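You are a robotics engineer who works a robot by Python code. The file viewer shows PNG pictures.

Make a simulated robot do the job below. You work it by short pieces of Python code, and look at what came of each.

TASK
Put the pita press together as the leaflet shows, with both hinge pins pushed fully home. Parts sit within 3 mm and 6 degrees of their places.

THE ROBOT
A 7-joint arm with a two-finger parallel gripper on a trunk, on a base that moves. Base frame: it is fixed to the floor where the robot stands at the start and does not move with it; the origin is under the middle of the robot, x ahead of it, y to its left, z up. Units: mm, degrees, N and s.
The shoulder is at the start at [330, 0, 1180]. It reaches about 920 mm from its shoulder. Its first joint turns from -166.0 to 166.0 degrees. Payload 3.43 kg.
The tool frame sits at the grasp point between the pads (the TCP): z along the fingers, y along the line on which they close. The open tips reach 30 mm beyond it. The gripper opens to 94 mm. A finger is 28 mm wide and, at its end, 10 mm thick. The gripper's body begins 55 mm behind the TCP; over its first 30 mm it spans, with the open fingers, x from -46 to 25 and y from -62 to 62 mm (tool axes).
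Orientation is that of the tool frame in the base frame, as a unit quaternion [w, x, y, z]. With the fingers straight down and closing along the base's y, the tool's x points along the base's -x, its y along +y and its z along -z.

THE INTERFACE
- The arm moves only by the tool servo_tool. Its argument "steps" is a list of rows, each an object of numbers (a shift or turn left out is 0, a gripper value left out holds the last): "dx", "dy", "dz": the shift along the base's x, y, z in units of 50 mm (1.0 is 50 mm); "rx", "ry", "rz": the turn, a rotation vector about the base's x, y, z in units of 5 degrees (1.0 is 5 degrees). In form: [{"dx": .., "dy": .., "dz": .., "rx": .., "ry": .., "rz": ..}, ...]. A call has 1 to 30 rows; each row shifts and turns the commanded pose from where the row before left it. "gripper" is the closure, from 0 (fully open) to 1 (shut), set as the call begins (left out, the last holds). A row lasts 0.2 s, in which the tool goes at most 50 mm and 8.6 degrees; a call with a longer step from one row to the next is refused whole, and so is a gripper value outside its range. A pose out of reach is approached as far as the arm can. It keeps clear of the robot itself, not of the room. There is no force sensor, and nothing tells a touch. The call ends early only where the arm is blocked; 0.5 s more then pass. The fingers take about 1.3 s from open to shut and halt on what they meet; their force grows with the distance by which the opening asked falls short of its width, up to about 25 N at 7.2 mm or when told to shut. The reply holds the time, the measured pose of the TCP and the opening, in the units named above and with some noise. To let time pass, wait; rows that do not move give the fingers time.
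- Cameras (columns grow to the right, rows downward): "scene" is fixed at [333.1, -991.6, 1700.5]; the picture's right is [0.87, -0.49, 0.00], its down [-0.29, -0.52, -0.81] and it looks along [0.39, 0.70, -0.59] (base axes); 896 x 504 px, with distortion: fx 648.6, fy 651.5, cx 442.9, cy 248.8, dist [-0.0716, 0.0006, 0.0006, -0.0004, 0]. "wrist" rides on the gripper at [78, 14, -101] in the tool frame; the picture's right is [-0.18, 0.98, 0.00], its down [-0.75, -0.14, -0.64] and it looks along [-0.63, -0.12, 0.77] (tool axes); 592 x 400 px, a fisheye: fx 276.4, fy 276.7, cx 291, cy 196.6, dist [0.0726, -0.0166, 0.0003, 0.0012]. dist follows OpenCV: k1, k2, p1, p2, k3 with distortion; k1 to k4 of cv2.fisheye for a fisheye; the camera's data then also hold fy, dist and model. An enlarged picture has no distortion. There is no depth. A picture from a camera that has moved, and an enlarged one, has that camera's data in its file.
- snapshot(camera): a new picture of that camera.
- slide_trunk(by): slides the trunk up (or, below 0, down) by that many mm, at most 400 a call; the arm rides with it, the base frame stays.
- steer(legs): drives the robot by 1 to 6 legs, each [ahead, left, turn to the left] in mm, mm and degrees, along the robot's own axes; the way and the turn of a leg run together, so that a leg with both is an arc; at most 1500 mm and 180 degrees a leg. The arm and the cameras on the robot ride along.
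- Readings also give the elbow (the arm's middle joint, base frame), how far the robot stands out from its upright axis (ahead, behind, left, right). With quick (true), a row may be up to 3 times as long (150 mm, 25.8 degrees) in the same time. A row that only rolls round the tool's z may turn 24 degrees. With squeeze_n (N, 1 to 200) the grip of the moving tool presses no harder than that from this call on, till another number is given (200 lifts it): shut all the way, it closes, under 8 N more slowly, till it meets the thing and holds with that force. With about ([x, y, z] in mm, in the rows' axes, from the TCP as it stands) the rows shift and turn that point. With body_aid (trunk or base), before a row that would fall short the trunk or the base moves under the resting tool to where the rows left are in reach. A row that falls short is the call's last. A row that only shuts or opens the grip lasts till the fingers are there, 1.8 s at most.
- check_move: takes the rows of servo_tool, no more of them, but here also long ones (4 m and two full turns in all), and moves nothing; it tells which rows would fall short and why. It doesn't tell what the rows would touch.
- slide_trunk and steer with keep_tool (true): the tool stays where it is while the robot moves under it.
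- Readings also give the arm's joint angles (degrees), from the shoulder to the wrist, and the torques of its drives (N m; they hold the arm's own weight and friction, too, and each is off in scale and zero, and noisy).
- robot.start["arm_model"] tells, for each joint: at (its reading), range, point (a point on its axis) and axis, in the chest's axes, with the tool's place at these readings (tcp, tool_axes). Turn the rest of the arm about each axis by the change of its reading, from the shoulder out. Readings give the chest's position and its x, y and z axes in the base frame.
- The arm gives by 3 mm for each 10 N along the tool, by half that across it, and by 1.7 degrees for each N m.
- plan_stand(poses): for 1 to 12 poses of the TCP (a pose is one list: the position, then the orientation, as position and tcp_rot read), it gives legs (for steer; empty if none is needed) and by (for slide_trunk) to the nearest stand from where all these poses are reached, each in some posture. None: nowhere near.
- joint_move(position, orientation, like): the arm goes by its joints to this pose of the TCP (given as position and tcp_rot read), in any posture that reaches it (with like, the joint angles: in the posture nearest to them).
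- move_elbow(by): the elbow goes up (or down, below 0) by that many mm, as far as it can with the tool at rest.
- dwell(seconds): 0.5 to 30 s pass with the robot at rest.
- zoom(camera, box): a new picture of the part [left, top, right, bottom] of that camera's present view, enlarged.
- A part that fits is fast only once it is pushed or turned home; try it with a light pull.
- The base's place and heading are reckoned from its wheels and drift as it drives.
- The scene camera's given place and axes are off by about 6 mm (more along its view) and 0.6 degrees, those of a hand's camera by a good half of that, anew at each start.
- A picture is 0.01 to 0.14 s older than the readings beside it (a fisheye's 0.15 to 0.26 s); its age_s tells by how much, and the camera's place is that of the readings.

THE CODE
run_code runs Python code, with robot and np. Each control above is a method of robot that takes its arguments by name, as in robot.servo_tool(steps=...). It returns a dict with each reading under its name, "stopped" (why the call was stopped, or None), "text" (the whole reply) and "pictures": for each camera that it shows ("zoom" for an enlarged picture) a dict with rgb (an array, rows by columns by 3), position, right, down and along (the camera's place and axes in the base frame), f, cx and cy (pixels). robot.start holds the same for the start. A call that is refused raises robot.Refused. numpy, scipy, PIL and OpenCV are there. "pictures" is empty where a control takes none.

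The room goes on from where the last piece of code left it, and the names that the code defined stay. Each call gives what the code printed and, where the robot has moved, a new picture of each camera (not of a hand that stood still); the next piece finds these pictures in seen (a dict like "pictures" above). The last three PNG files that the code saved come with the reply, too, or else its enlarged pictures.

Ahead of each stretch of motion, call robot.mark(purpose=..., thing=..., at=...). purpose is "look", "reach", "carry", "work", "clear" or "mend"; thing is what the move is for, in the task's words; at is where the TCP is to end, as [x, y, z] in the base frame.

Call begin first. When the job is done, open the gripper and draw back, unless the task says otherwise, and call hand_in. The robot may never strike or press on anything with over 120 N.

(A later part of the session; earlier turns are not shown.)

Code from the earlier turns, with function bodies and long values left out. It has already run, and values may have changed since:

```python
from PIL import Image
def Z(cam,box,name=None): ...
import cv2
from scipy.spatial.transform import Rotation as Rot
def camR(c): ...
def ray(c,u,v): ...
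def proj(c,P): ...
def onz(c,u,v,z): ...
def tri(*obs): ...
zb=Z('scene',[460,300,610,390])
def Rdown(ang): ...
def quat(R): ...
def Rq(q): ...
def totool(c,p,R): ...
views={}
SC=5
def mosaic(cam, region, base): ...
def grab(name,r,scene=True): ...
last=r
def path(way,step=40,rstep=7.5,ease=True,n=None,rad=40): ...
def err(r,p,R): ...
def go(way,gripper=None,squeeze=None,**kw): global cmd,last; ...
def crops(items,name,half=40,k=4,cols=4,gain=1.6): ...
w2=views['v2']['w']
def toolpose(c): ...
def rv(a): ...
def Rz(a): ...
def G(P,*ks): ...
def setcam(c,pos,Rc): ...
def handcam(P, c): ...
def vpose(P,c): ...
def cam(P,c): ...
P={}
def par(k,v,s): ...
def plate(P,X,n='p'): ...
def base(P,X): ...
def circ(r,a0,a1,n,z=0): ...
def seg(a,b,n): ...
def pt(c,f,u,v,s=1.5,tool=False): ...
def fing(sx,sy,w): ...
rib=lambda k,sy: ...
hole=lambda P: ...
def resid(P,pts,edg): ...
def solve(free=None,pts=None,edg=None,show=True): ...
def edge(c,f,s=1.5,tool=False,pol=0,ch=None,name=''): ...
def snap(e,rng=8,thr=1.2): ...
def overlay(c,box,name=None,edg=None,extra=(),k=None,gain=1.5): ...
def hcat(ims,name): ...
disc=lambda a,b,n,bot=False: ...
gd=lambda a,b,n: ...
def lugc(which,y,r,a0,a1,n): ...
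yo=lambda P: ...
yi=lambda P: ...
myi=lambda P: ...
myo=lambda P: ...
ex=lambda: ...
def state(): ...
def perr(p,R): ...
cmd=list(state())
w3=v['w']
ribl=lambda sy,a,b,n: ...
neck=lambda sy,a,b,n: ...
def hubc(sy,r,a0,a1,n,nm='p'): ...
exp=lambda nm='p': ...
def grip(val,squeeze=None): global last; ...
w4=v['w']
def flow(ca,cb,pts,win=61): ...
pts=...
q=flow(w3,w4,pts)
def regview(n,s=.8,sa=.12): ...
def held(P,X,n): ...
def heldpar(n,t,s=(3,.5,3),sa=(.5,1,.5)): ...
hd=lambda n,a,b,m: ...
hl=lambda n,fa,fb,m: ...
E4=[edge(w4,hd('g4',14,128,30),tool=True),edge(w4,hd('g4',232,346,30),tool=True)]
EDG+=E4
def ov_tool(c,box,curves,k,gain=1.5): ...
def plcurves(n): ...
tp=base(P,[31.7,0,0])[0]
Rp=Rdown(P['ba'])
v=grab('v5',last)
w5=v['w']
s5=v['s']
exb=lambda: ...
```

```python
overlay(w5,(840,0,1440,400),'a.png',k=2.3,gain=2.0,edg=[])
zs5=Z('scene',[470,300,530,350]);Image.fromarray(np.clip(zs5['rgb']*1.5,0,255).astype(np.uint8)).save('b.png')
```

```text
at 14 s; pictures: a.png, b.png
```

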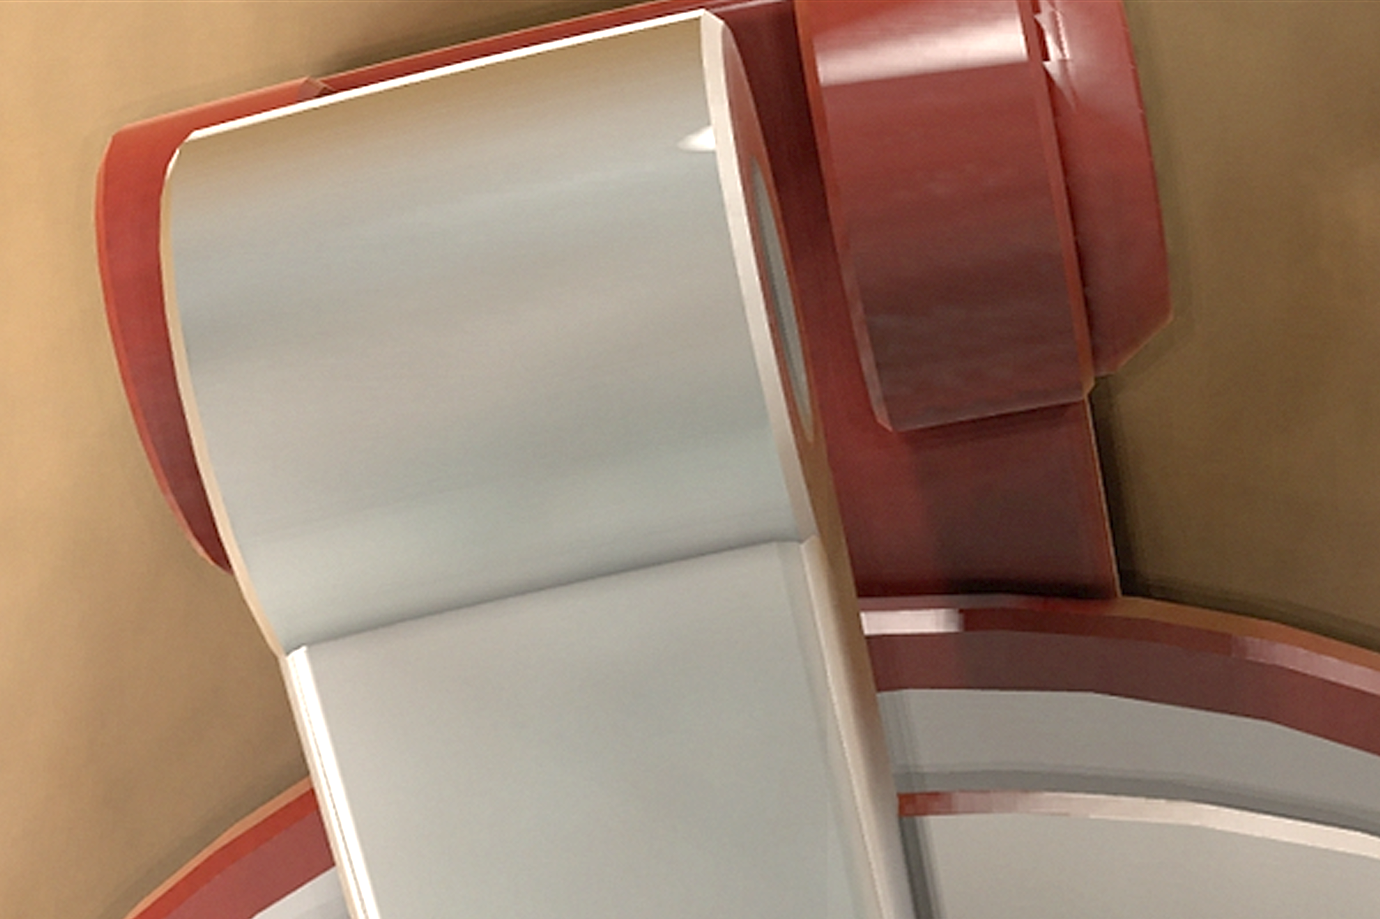

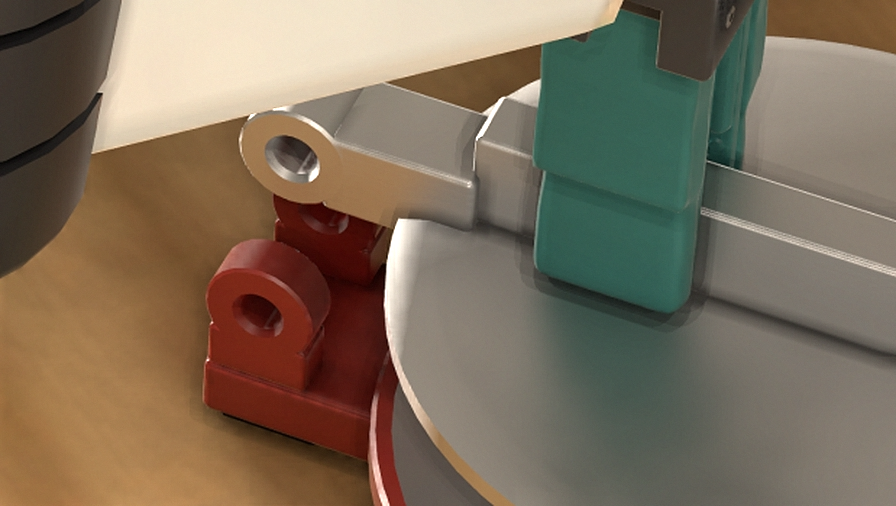

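```python
heldpar('g5',G(P,'g4x','g4y','g4z'))
def inw(c,f):  # tool-frame curve -> world via the view's tool pose
    def h(P):
        p,R=vpose(P,c);return f(P)@R.T+p
    return h
def hh(n,sy,r,a0,a1,m,dr=0):
    def f(P):
        a=np.radians(np.linspace(a0,a1,m));rr=(P[r] if isinstance(r,str) else r)+dr
        return held(P,np.c_[P['ph']+rr*np.cos(a),np.full(m,sy*P['phw']),P['phz']+rr*np.sin(a)],n)
    return f
hdz=lambda n,a,b,m,bot=False:(lambda P:held(P,circ(P['pr'],a,b,m,-P['pt'] if bot else 0),n))
def lugr(which,y,a0,a1,n,dr=-.8):
    def f(P):
        a=np.radians(np.linspace(a0,a1,n));x=P['L1'] if which==1 else -P['L2'];rr=P['lr']+dr
        return base(P,np.c_[x+rr*np.cos(a),np.full(n,y(P)),P['H%d'%which]+rr*np.sin(a)])
    return f
par('lr',11,1);par('hr',5.4,1);par('phr',10.8,1);par('phw',9.7,1)
# side of the disc is seen on the hub side: those arcs are the lower edge
EDG[0]=edge(w2,disc(50,108,20));EDG[3]=edge(w2,disc(245,305,20))
EDG[11]=edge(w3,disc(45,112,20));EDG[12]=edge(w3,disc(245,295,20))
EDG=EDG[:13]+[edge(w3,disc(-45,-12,10,True)),edge(w3,disc(14,30,6,True))]
pt(zs5,inw(w5,hh('g5',1,0,0,0,1)),293,159,1.5)
pt(zs5,lugc(1,yo,0,0,0,1),257,315,1.5)
pt(w5,lambda P:base(P,circ(P['br'],-9,-9,1)),1275,303,4)
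E5=[edge(w5,hdz('g5',40,120,25),tool=True),edge(w5,hdz('g5',232,310,25),tool=True),
    edge(s5,inw(w5,hdz('g5',175,268,25))),edge(s5,inw(w5,hdz('g5',50,140,25,True)))]
for it in range(3):
    for e in E5+EDG:snap(e,rng=[8,6,4][it])
    solve(edg=EDG+E5,show=it==2)
E5b=[edge(w5,gd(-38,-5,14),ch='red'),edge(w5,gd(20,32,6),ch='red'),
     edge(w5,lugr(1,yo,30,140,12),ch=None,s=2),edge(w5,lugr(1,myi,70,160,10),s=2),
     edge(w5,hh('g5',1,'phr',20,120,12,-.8),tool=True),edge(w5,hh('g5',-1,'phr',-120,-20,12,-.8),tool=True),
     edge(w5,lambda P:held(P,seg([P['ph']+P['phr'],-8,P['phz']],[P['ph']+P['phr'],7,P['phz']],8),'g5'),tool=True),
     edge(w5,lambda P:base(P,seg([P['L1']+P['lr'],12,P['H1']],[P['L1']+P['lr'],19,P['H1']],5))),
     edge(w5,lambda P:base(P,seg([P['L1']-P['lr'],-12,P['H1']+1.5],[P['L1']-P['lr'],-19,P['H1']+1.5],5))),
     edge(zs5,inw(w5,hh('g5',1,'hr',0,345,24))),edge(zs5,inw(w5,hh('g5',1,'phr',-80,120,20,-.8))),
     edge(zs5,lugc(1,yo,'hr',0,345,24)),edge(zb,lugc(1,yo,'hr',0,345,24)),edge(zb,lugc(1,myi,'hr',0,345,24)),edge(zb,lugc(2,yo,'hr',0,345,24)),edge(zb,lugc(2,myi,'hr',0,345,24))]
overlay(w5,(840,0,1640,500),'a.png',k=1.8,gain=2.0,edg=E5+E5b)
hcat([overlay(zs5,(180,80,400,380),k=3,edg=E5b),overlay(s5,(760,580,1260,950),k=1.6,edg=E5)],'b.png')
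```

```text
rms 0.36 hx=-2.73(0.51) hy=3.88(0.29) hz=4.15(0.72) ha=-0.22(0.09) hb=0.32(0.12) hc=-0.05(0.10) sx=-3.60(2.78) sy=-4.00(2.50) sz=-7.35(3.16) sa=-0.33(0.10) sb=-0.03(0.12) sc=0.20(0.12) fz=29.95(0.30) fw=13.72(0.13) fg=0.99(0.20) px=951.86(0.49) py=81.07(0.56) pz=807.37(0.92) pa=79.25(0.22) pr=75.28(0.16) pt=3.51(0.43) ribh=22.56(0.48) ribw=7.00(2.00) r0=-61.95(0.39) r1=62.24(0.46) ph=95.53(0.53) phz=6.06(1.16) phw=9.96(0.76) bx=904.09(0.73) by=-310.19(0.85) bz=819.46(0.92) ba=124.86(0.28) br=71.07(0.15) L1=95.89(0.40) L2=96.35(0.50) H1=11.61(0.73) H2=36.30(0.78) yo=21.43(0.68) yi=10.25(0.54) lr=11.00(1.00) hr=5.40(1.00) y0=0.00(0.05) nh=15.00(3.00) phr=10.80(1.00) g4x=-32.00(3.00) g4y=-0.00(0.50) g4z=37.30(3.00) g4a=0.00(0.50) g4b=0.00(1.00) g4c=0.00(0.50) g5x=-31.73(0.40) g5y=0.01(0.14) g5z=34.97(0.72) g5a=0.09(0.12) g5b=0.26(0.21) g5c=-0.13(0.44)
at 14 s; pictures: a.png, b.png
```

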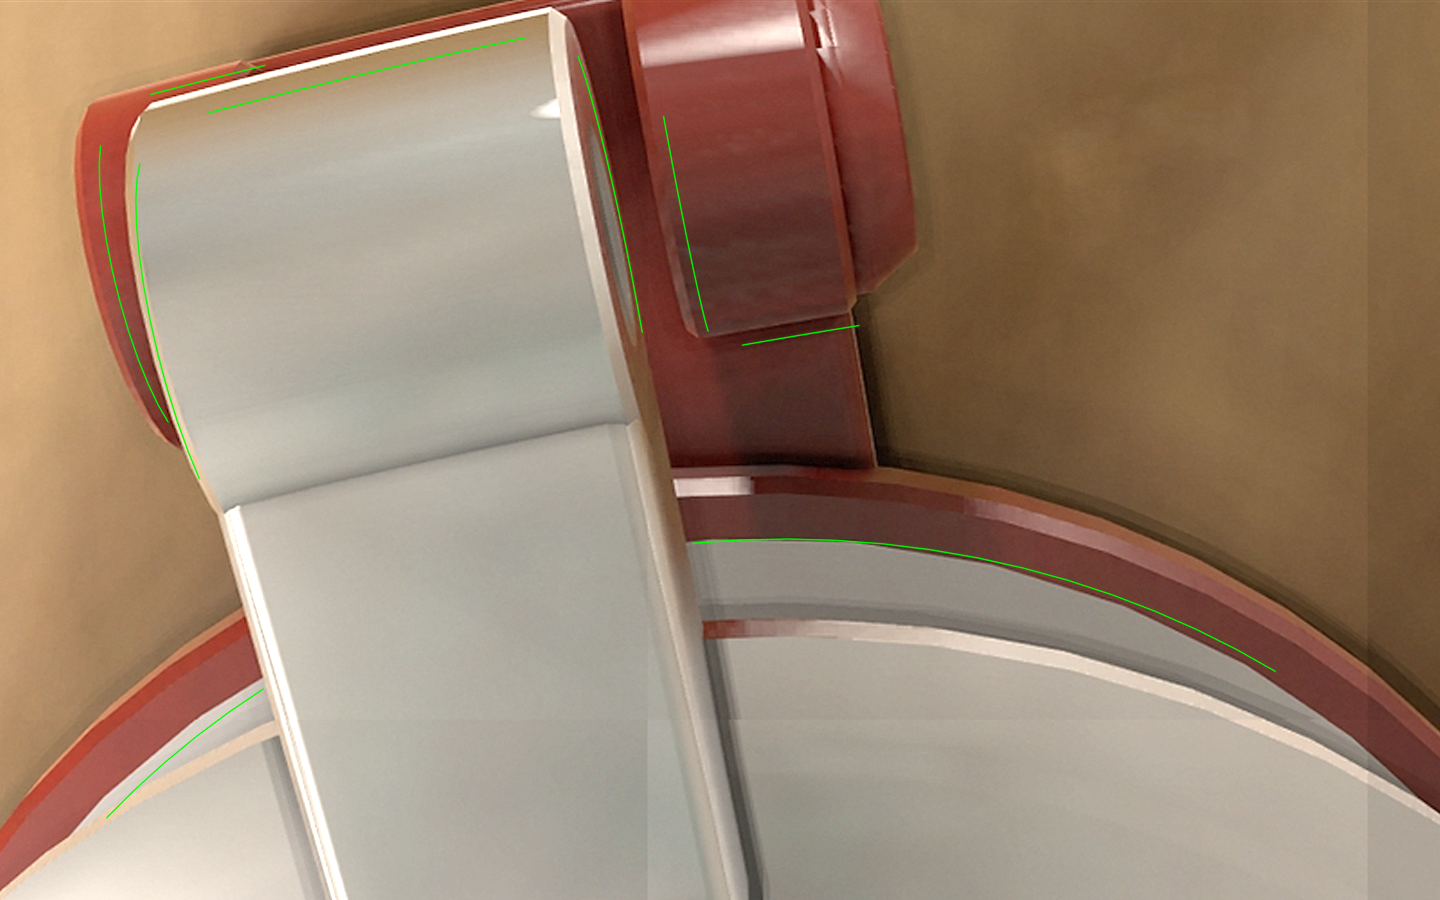

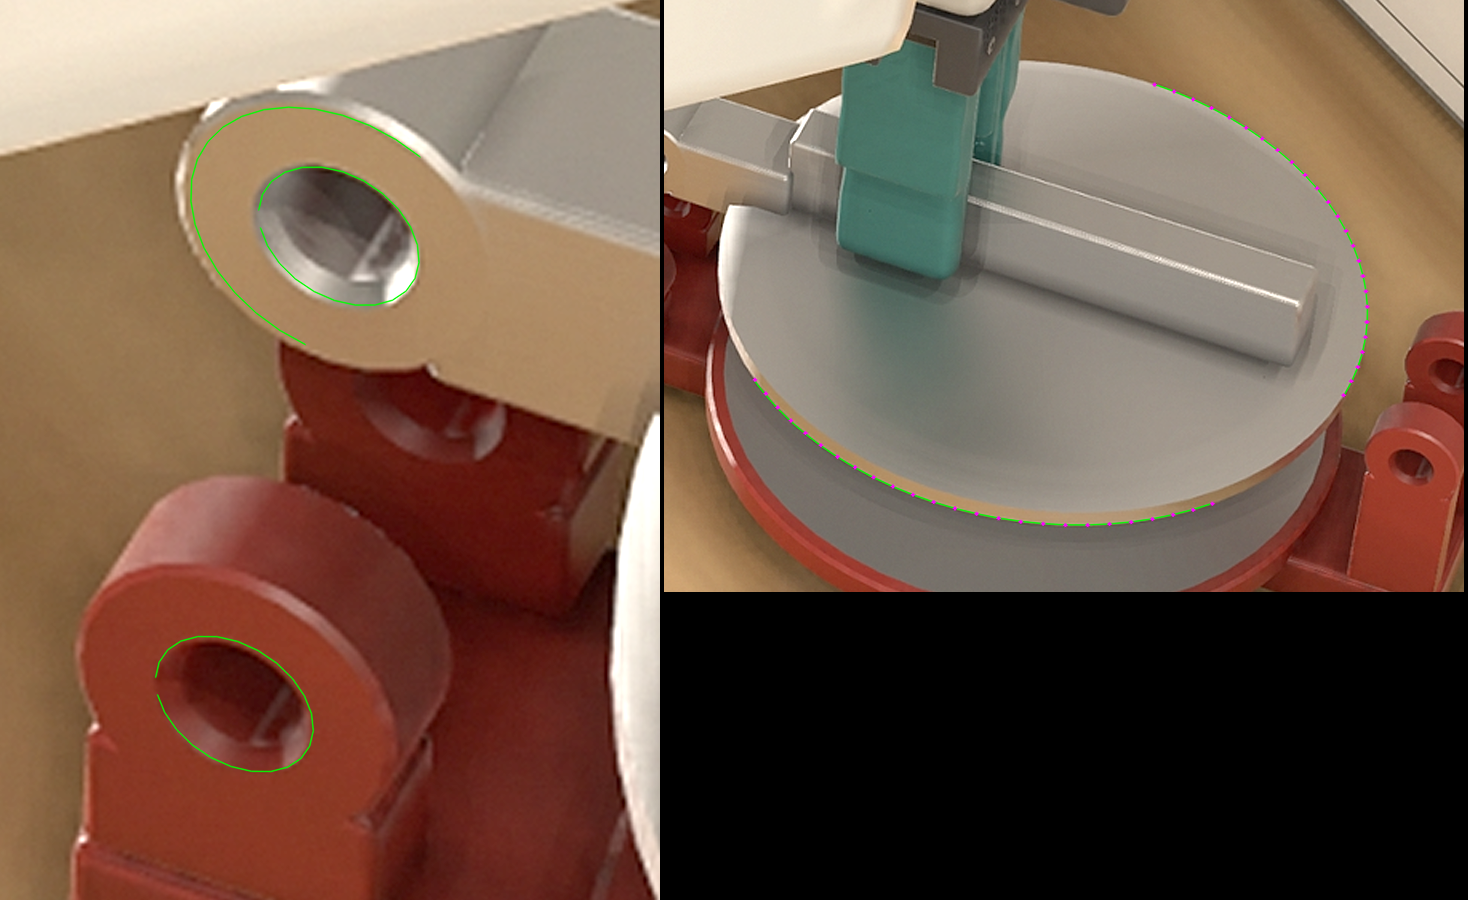

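```python
def snap2(e,sh,rng=4,thr=1.0):
    c=e['c'];c['cx']+=sh[0];c['cy']+=sh[1]
    try: snap(e,rng,thr)
    finally: c['cx']-=sh[0];c['cy']-=sh[1]
shs=[(-4,1),(-7,-1),(-14,-2),(-9.5,0),(-6,-2),(-2,0),(-2,-12),(-1,-4),(-2,-9),(-1,0),(-2,0),(0,0),(0,0),(0,0),(0,0),(0,0)]
E5b[6]['pol']=0
for e,sh in zip(E5b,shs):snap2(e,sh,4)
for e in E5b[-5:]: e['s']=3
solve(edg=EDG+E5+E5b)
overlay(w5,(840,0,1640,500),'a.png',k=1.8,gain=2.0,edg=E5+E5b)
hcat([overlay(zs5,(180,80,400,380),k=3,edg=E5b),overlay(zb,(630,180,800,370),k=4,edg=E5b)],'b.png')
def tobase(P,X): return (np.atleast_2d(X)-G(P,'bx','by','bz'))@Rz(P['ba'])
print('hub in base',tobase(P,inw(w5,hh('g5',0,0,0,0,1))(P)),'disc bottom centre',tobase(P,inw(w5,lambda P:held(P,[0,0,-P['pt']],'g5'))(P)))
```

```text
rms 0.42 hx=-2.55(0.50) hy=4.04(0.28) hz=4.38(0.71) ha=-0.18(0.09) hb=0.20(0.11) hc=0.02(0.10) sx=-3.84(2.66) sy=-5.05(2.48) sz=-5.20(2.72) sa=-0.30(0.09) sb=0.09(0.11) sc=0.13(0.11) fz=29.95(0.30) fw=13.71(0.13) fg=0.98(0.20) px=951.70(0.48) py=80.72(0.54) pz=807.80(0.91) pa=79.20(0.21) pr=75.25(0.15) pt=3.90(0.40) ribh=22.51(0.48) ribw=7.00(2.00) r0=-61.90(0.39) r1=62.27(0.46) ph=96.22(0.22) phz=6.28(0.46) phw=9.89(0.05) bx=903.38(0.68) by=-310.73(0.81) bz=819.73(0.91) ba=124.91(0.20) br=71.17(0.15) L1=96.29(0.21) L2=96.54(0.31) H1=11.40(0.32) H2=35.62(0.59) yo=20.97(0.31) yi=10.70(0.30) lr=10.73(0.09) hr=5.42(0.06) y0=0.00(0.05) nh=15.00(3.00) phr=11.23(0.09) g4x=-32.00(3.00) g4y=0.00(0.50) g4z=37.30(3.00) g4a=0.00(0.50) g4b=0.00(1.00) g4c=0.00(0.50) g5x=-31.73(0.40) g5y=-0.02(0.14) g5z=34.91(0.72) g5a=0.14(0.12) g5b=0.19(0.20) g5c=-0.14(0.10)
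hub in base [[94.82  0.92 43.41]] disc bottom centre [[-1.35  0.24 32.89]]
at 14 s; pictures: a.png, b.png
```

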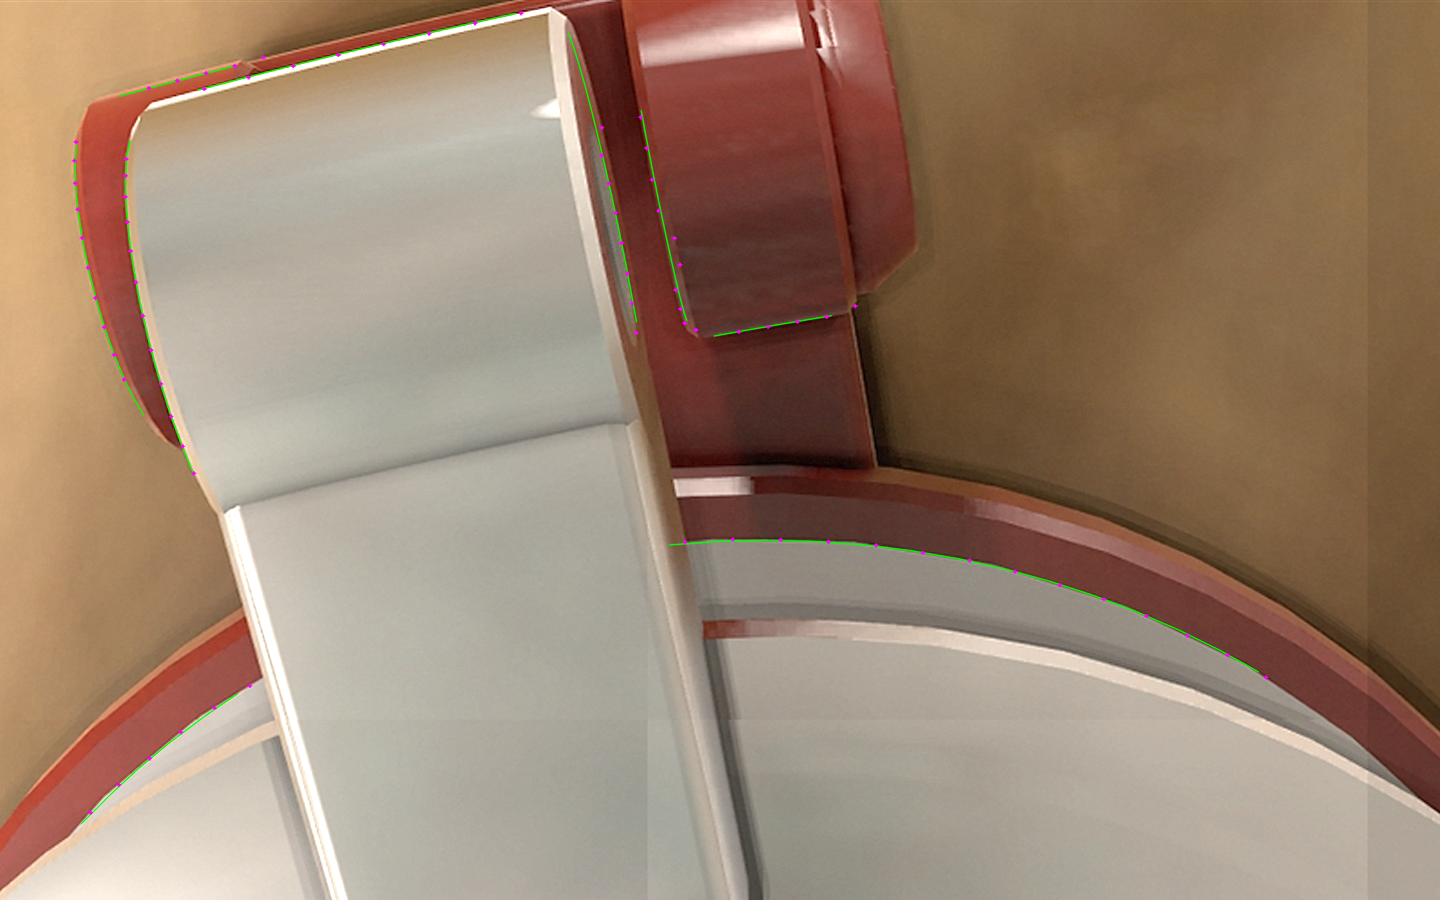

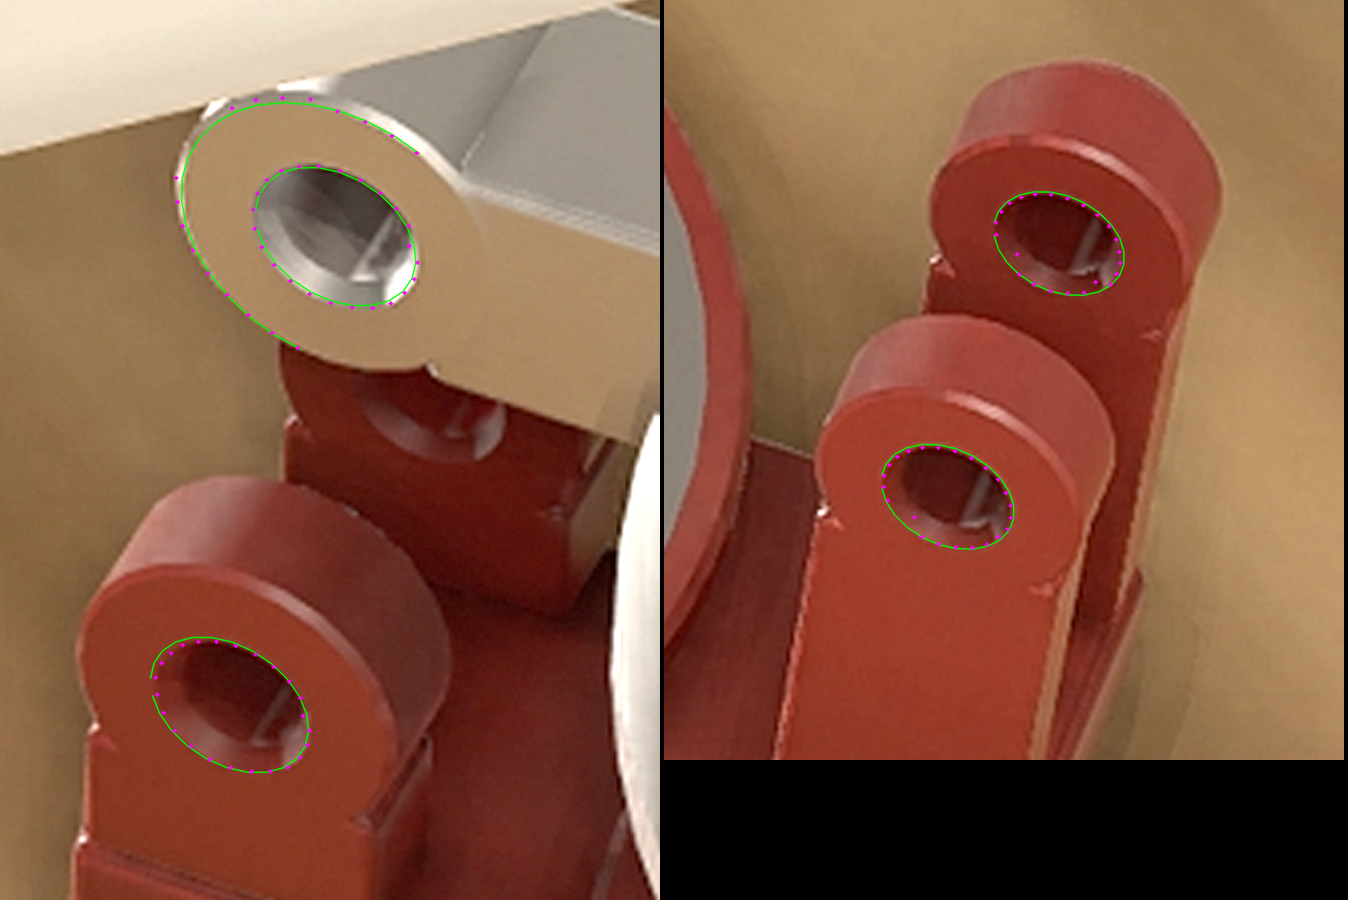

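```python
EDG+=E5+E5b
Rb=Rz(P['ba'])
d=Rb@np.array([1.42,-0.47,0]);Rn=Rz(-0.40)@cmd[1];p1=cmd[0]+d
r=go([(p1+[0,0,-6],Rn),(p1+[0,0,-28.5],Rn)],step=7,rad=2)
print(perr(*cmd))
def grab2(name,wreg=(130,0,430,240),sbox=[470,300,530,350]):
    global last
    w=robot.snapshot(camera='wrist')['pictures']['wrist']
    v={'p':np.array(last['position']),'R':Rq(last['tcp_rot']),'width':last['width'],'q':last['joint angles'],'cmd':list(cmd)}
    m=mosaic('wrist',wreg,w)
    full=np.zeros((1400,2600,3),np.uint8);x0,y0,x1,y1=wreg
    full[y0*SC:y1*SC,(x0-40)*SC:(x1-40)*SC]=m['rgb'];m['rgb']=full;m['cx']+=(x0-40)*SC;m['cy']+=y0*SC
    v['w']=m;v['z']=Z('scene',sbox);views[name]=v;regview(name);return v['w'],v['z']
w6,zs6=grab2('v6',sbox=[470,300,600,380])
overlay(w6,(840,0,1640,500),'a.png',k=1.8,gain=2.0,edg=[]);overlay(zs6,(0,0,896,506),'b.png',k=1.6);
```

```text
t 15.6 rows 7 stopped None pos [884.3, -285.4, 862.6] err ([-1.39, -1.4, -0.9], [-0.06, -0.36, 0.0]) w 13.8 
 q [78.3, 91.4, -107.3, 105.0, -93.4, 72.7, -97.9] tau [-0.32, 17.23, 12.61, 0.03, 1.32, -0.09, 0.36] elbow [614.2, -449.2, 1165.5] chest [506.5, -94.0, 1170.6]
(array([ 0.13, -0.27,  1.62]), array([-0.03, -0.19, -0.11]))
at 16 s; pictures: scene, wrist, a.png, b.png
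```

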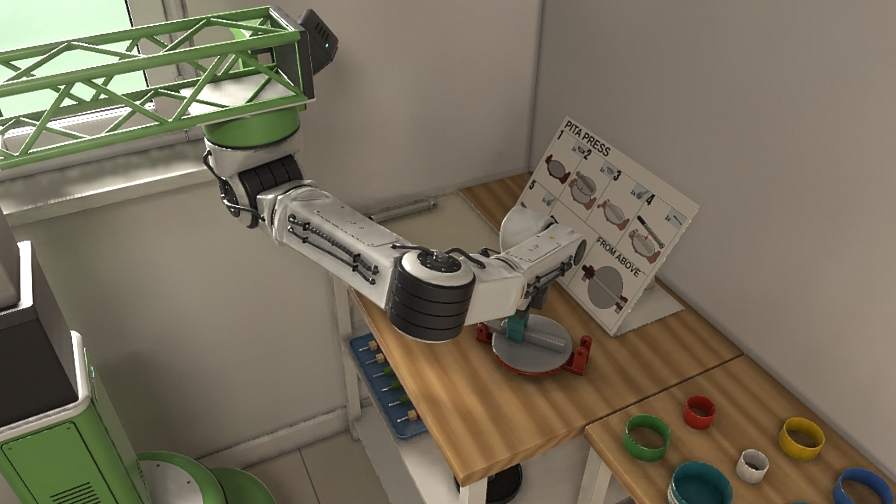

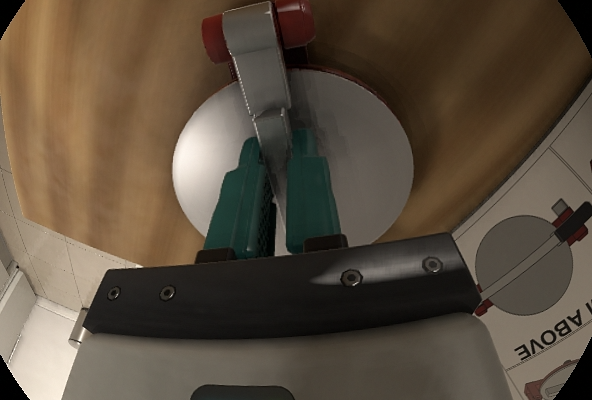

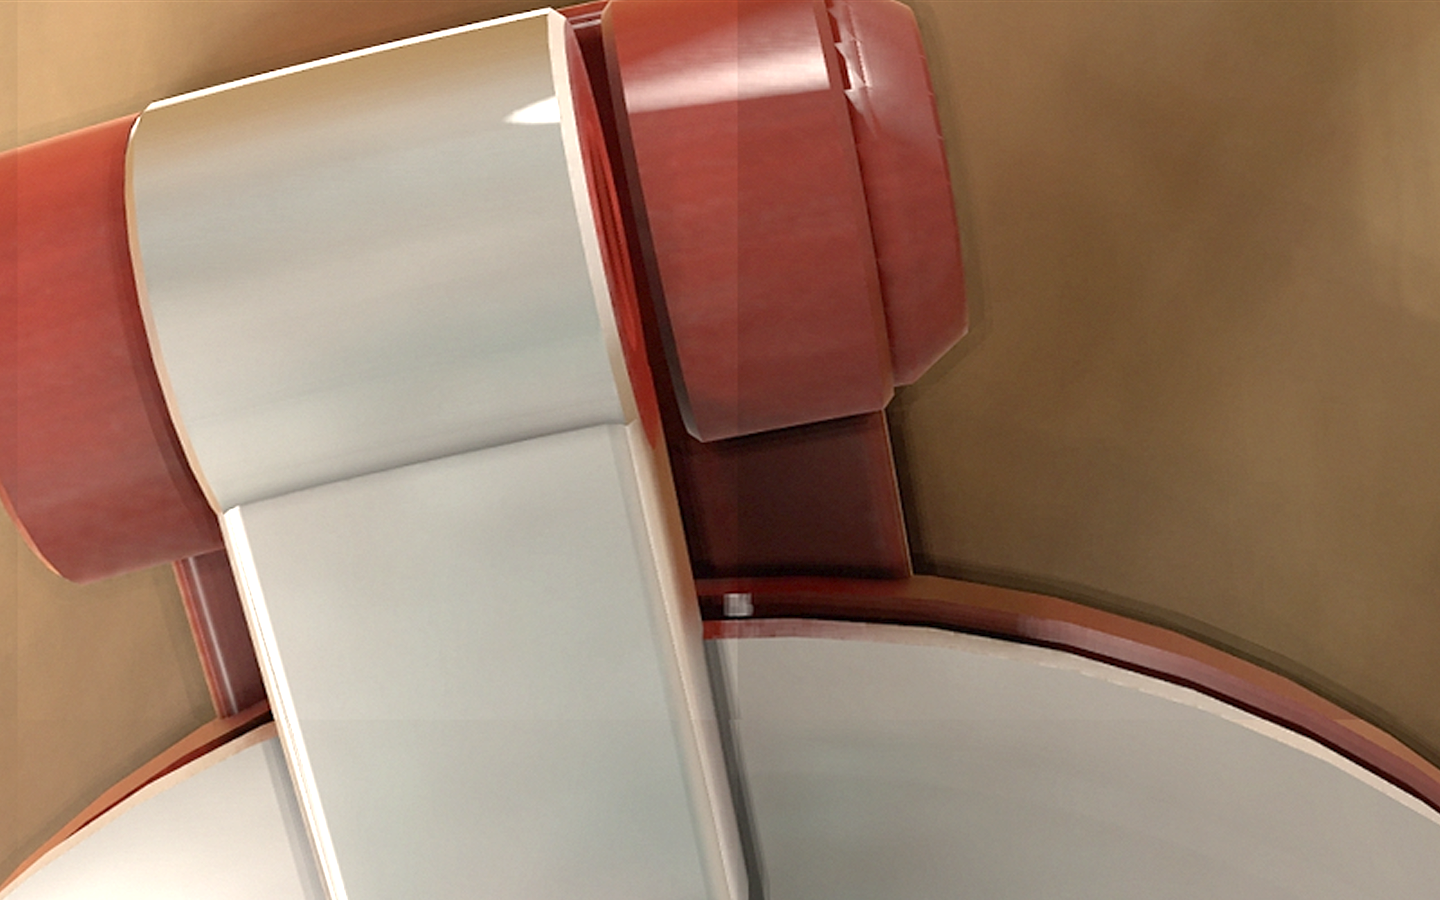

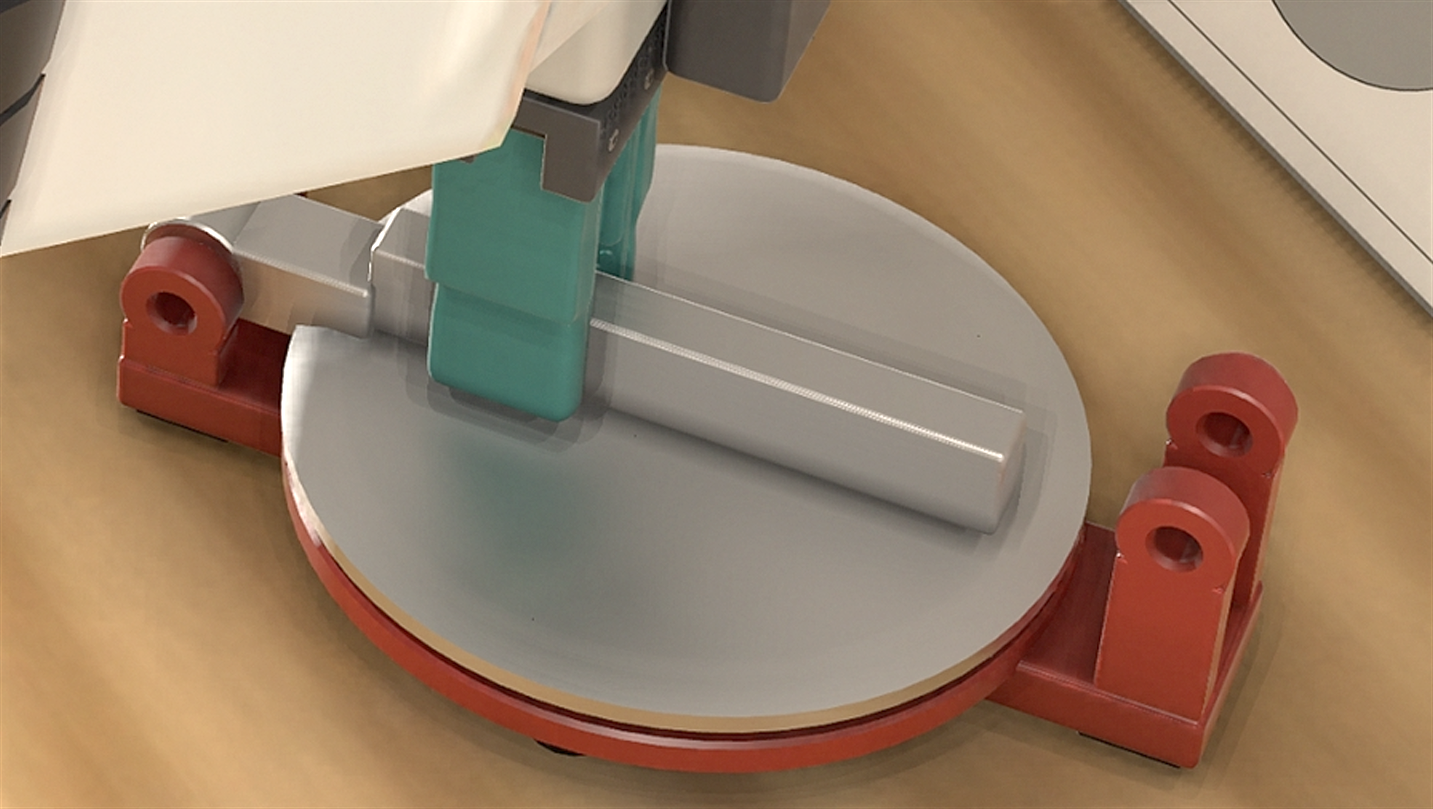

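```python
par('rr',75.5,1.5);par('rz',-1.5,1.5);par('rzb',-10,3)
# seed the view from the commanded step
def seed(n,prev,dp,dR):
    c=views[n]['w'];p0,R0=vpose(P,views[prev]['w']);p,R=toolpose(c)
    for k,x in zip('xyz',p0+dp-p):P[n+k]=float(x)
    for k,x in zip('abc',np.degrees(Rot.from_matrix(dR@R0@R.T).as_rotvec())):P[n+k]=float(x)
seed('v6','v5',d+[0,0,-28.5],Rz(-.4))
bl=lambda fa,fb,n:(lambda P:base(P,seg(fa(P),fb(P),n)))
rim=lambda a,b,n:(lambda P:base(P,circ(P['rr'],a,b,n,P['rzb'])))
E6=[edge(w6,lugr(1,yo,30,150,14),s=2),edge(w6,lugr(1,myi,70,160,10),s=2),
    edge(w6,bl(lambda P:[P['L1']+P['lr'],12,P['H1']],lambda P:[P['L1']+P['lr'],19,P['H1']],5)),
    edge(w6,bl(lambda P:[P['L1']-P['lr']*.99,-12,P['H1']+1.6],lambda P:[P['L1']-P['lr']*.99,-19,P['H1']+1.6],5)),
    edge(w6,bl(lambda P:[P['L1']-P['lr']*.99,13,P['H1']+1.6],lambda P:[P['L1']-P['lr']*.99,19,P['H1']+1.6],5)),
    edge(zs6,inw(w6,hdz('g5',175,268,25))),edge(zs6,inw(w6,hdz('g5',50,140,25,True)),pol=0),
    edge(zs6,inw(w6,hdz('g5',15,45,8))),
    edge(zs6,inw(w6,hl('g5',lambda P:[-58,-P['ribw'],P['ribh']-.4],lambda P:[15,-P['ribw'],P['ribh']-.4],12))),
    edge(s5,inw(w5,hl('g5',lambda P:[-58,-P['ribw'],P['ribh']-.4],lambda P:[15,-P['ribw'],P['ribh']-.4],12)))]
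overlay(w6,(740,0,1540,500),'a.png',k=1.8,gain=2.0,edg=E6);overlay(zs6,(0,0,896,506),'b.png',k=1.6,edg=E6);
```

```text
at 16 s; pictures: a.png, b.png
```

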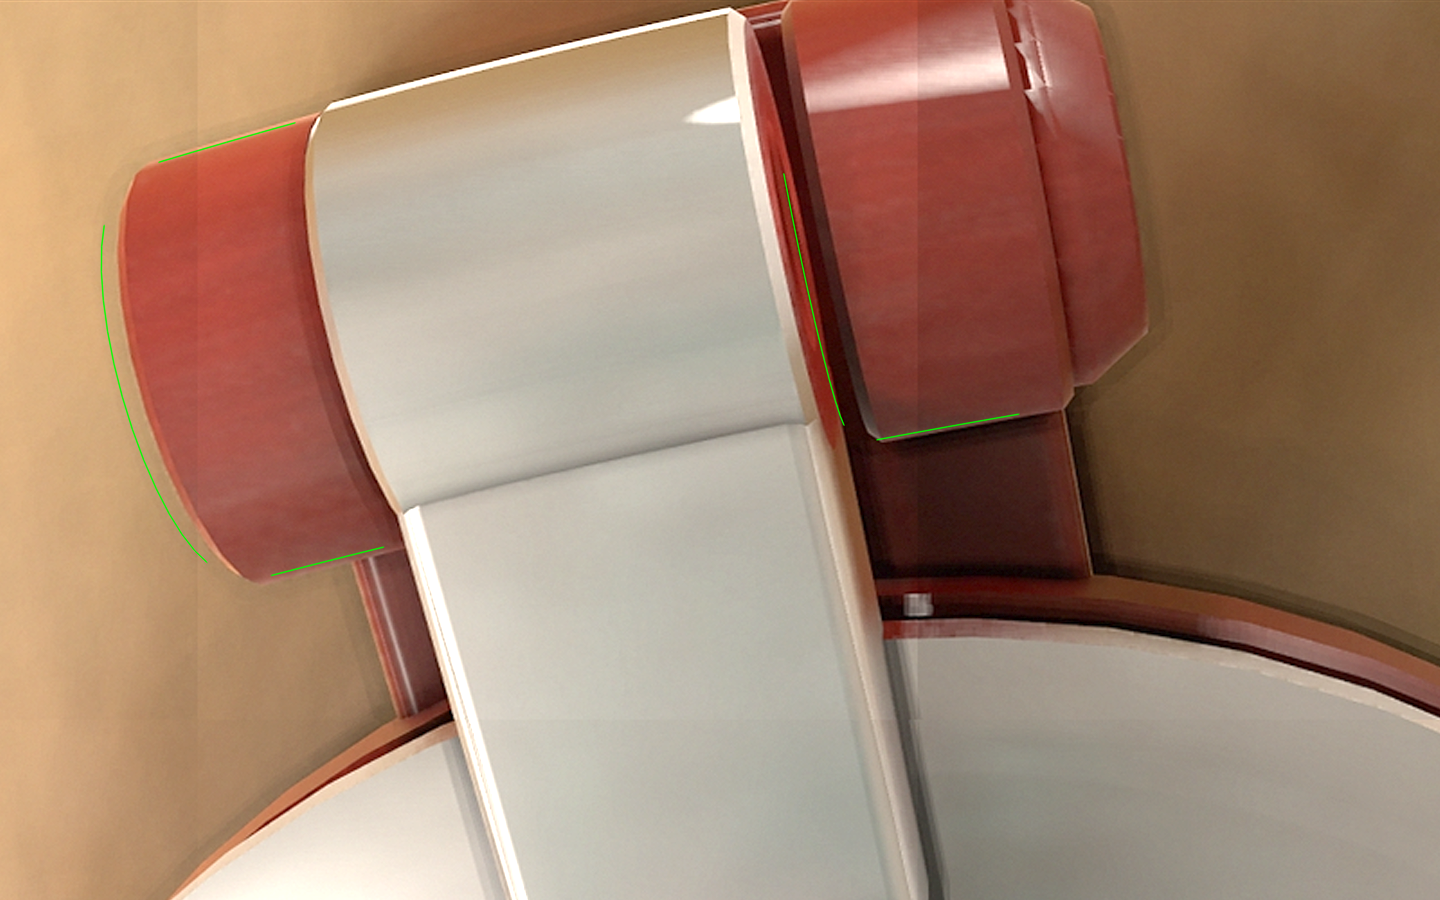

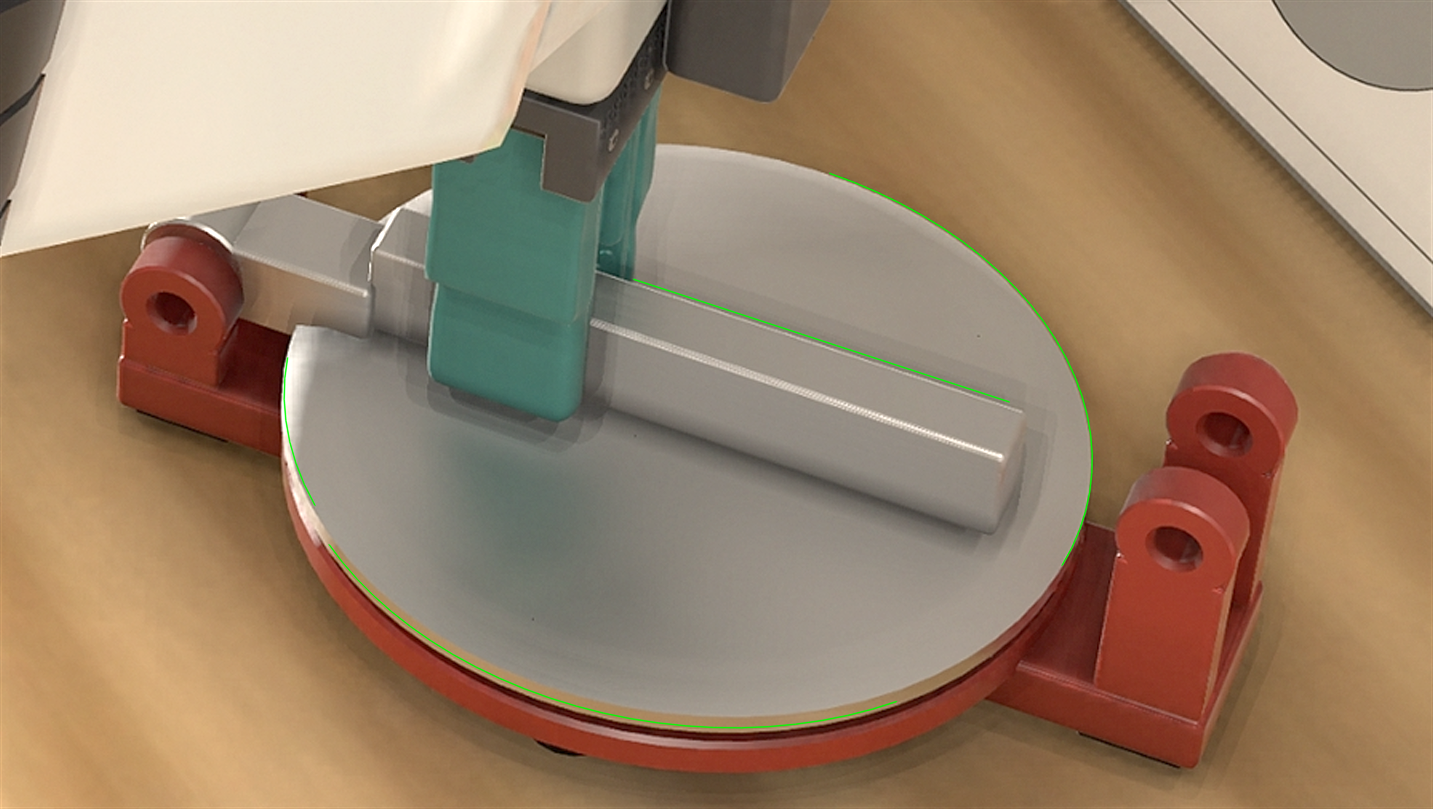

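```python
for e,sh in zip(E6,[(10,-2),(10,-1),(0,-1),(0,2),(0,2),(-1,1),(-1,2),(-1,1),(-1,2),(0,1)]):snap2(e,sh,4)
solve(edg=EDG+E6,show=False)
for e in E6:snap(e,3,1.0)
solve(edg=EDG+E6)
print('hub in base',tobase(P,inw(w6,hh('g5',0,0,0,0,1))(P)),'disc bottom centre',tobase(P,inw(w6,lambda P:held(P,[0,0,-P['pt']],'g5'))(P)))
for n in('v5','v6'):
    p,R=vpose(P,views[n]['w']);print(n,p,np.degrees(Rot.from_matrix(R@Rdown(P['ba']).T).as_rotvec()))
print(cmd[0])
overlay(w6,(740,0,1540,500),'a.png',k=1.5,gain=2.0,edg=E6);
```

```text
rms 0.4 hx=-2.47(0.48) hy=4.03(0.28) hz=4.39(0.70) ha=-0.18(0.08) hb=0.18(0.11) hc=-0.00(0.09) sx=-2.85(2.43) sy=-4.51(2.13) sz=-5.30(2.51) sa=-0.32(0.08) sb=0.09(0.11) sc=0.16(0.10) fz=29.95(0.30) fw=13.72(0.13) fg=0.98(0.20) px=951.77(0.47) py=80.73(0.52) pz=808.06(0.88) pa=79.21(0.21) pr=75.22(0.13) pt=3.98(0.32) ribh=22.52(0.47) ribw=7.09(0.54) r0=-61.87(0.38) r1=62.26(0.46) ph=96.24(0.20) phz=5.93(0.38) phw=9.90(0.05) bx=903.65(0.54) by=-310.55(0.67) bz=820.11(0.85) ba=124.90(0.15) br=71.12(0.13) L1=96.22(0.19) L2=96.47(0.29) H1=11.29(0.30) H2=35.66(0.47) yo=20.93(0.23) yi=10.73(0.22) lr=10.76(0.05) hr=5.41(0.06) y0=0.00(0.05) nh=15.00(3.00) phr=11.23(0.09) g4x=-32.00(3.00) g4y=0.00(0.50) g4z=37.30(3.00) g4a=0.00(0.50) g4b=0.00(1.00) g4c=0.00(0.50) g5x=-31.71(0.40) g5y=0.01(0.13) g5z=34.80(0.71) g5a=0.13(0.11) g5b=0.30(0.16) g5c=-0.16(0.10) rr=75.50(1.50) rz=-1.50(1.50) rzb=-10.00(3.00)
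hub in base [[96.27  0.94 14.53]] disc bottom centre [[0.06 0.96 4.4 ]]
v5 [ 886.01 -285.89  891.78] [-0.01 -0.    0.25]
v6 [ 884.59 -284.99  863.21] [-0.01 -0.28 -0.18]
[ 885.69 -284.    863.5 ]
at 16 s; pictures: a.png
```

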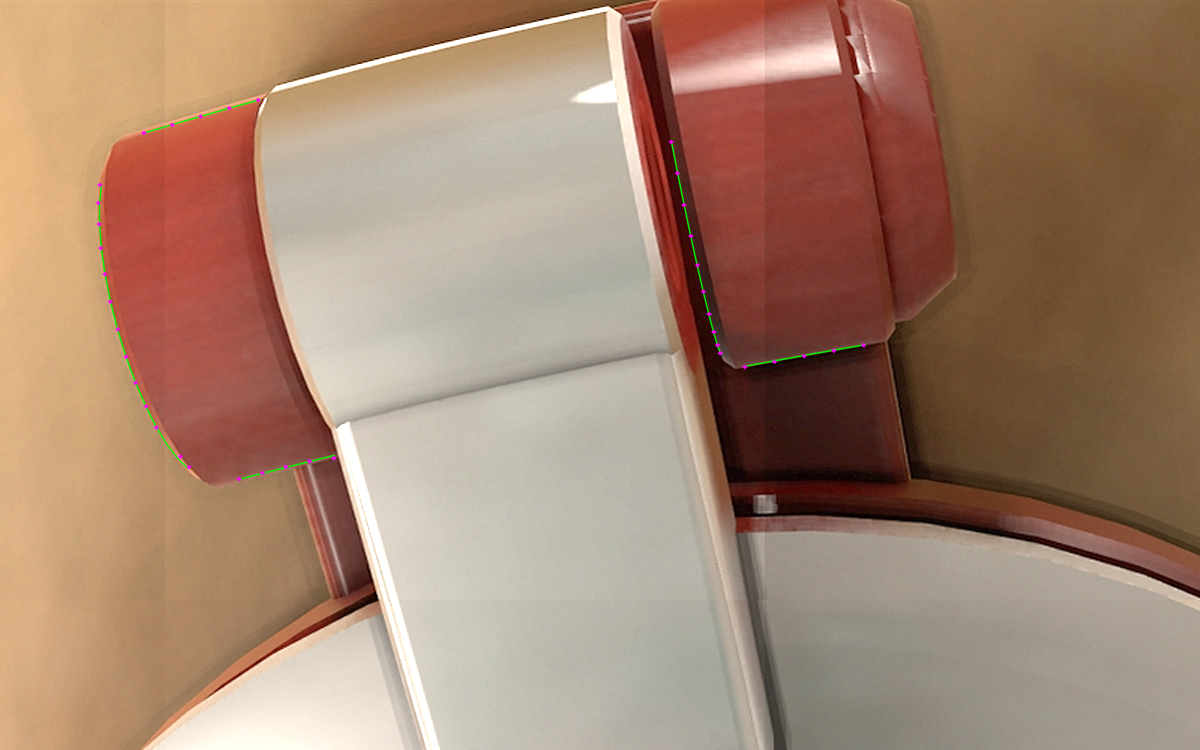

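```python
EDG+=E6
d=Rz(P['ba'])@np.array([0,-0.9,-4.6])
r=go([(cmd[0]+d,cmd[1])],step=2.5,n=2)
w7,zs7=grab2('v7',sbox=[470,300,600,380]);seed('v7','v6',d,np.eye(3))
def fitlugs(w):
    return [edge(w,lugr(1,yo,30,150,14),s=2),edge(w,lugr(1,myi,70,160,10),s=2),
    edge(w,bl(lambda P:[P['L1']+P['lr'],12,P['H1']],lambda P:[P['L1']+P['lr'],19,P['H1']],5)),
    edge(w,bl(lambda P:[P['L1']-P['lr']*.99,-12,P['H1']+1.6],lambda P:[P['L1']-P['lr']*.99,-19,P['H1']+1.6],5)),
    edge(w,bl(lambda P:[P['L1']-P['lr']*.99,13,P['H1']+1.6],lambda P:[P['L1']-P['lr']*.99,19,P['H1']+1.6],5))]
E7=fitlugs(w7)+[edge(zs7,inw(w7,hdz('g5',175,268,25))),edge(zs7,inw(w7,hdz('g5',50,140,25,True))),edge(zs7,inw(w7,hdz('g5',15,45,8)))]
overlay(w7,(740,0,1540,500),'a.png',k=1.5,gain=2.0,edg=E7+[edge(w7,hh('g5',1,'phr',20,120,12,-.8),tool=True),edge(w7,hdz('g5',-60,-10,12),tool=True)]);overlay(zs7,(0,0,896,506),'b.png',k=1.6,edg=E7);
```

```text
t 16.3 rows 2 stopped None pos [885.0, -283.8, 858.9] err ([-1.43, -0.31, 0.0], [-0.11, -0.2, 0.0]) w 13.8 
 q [78.0, 91.1, -107.6, 104.7, -93.8, 72.5, -97.8] tau [0.0, 16.5, 12.18, -0.2, 1.17, -0.41, 0.39] elbow [616.6, -451.8, 1166.8] chest [506.5, -93.9, 1170.6]
at 16 s; pictures: scene, wrist, a.png, b.png
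```

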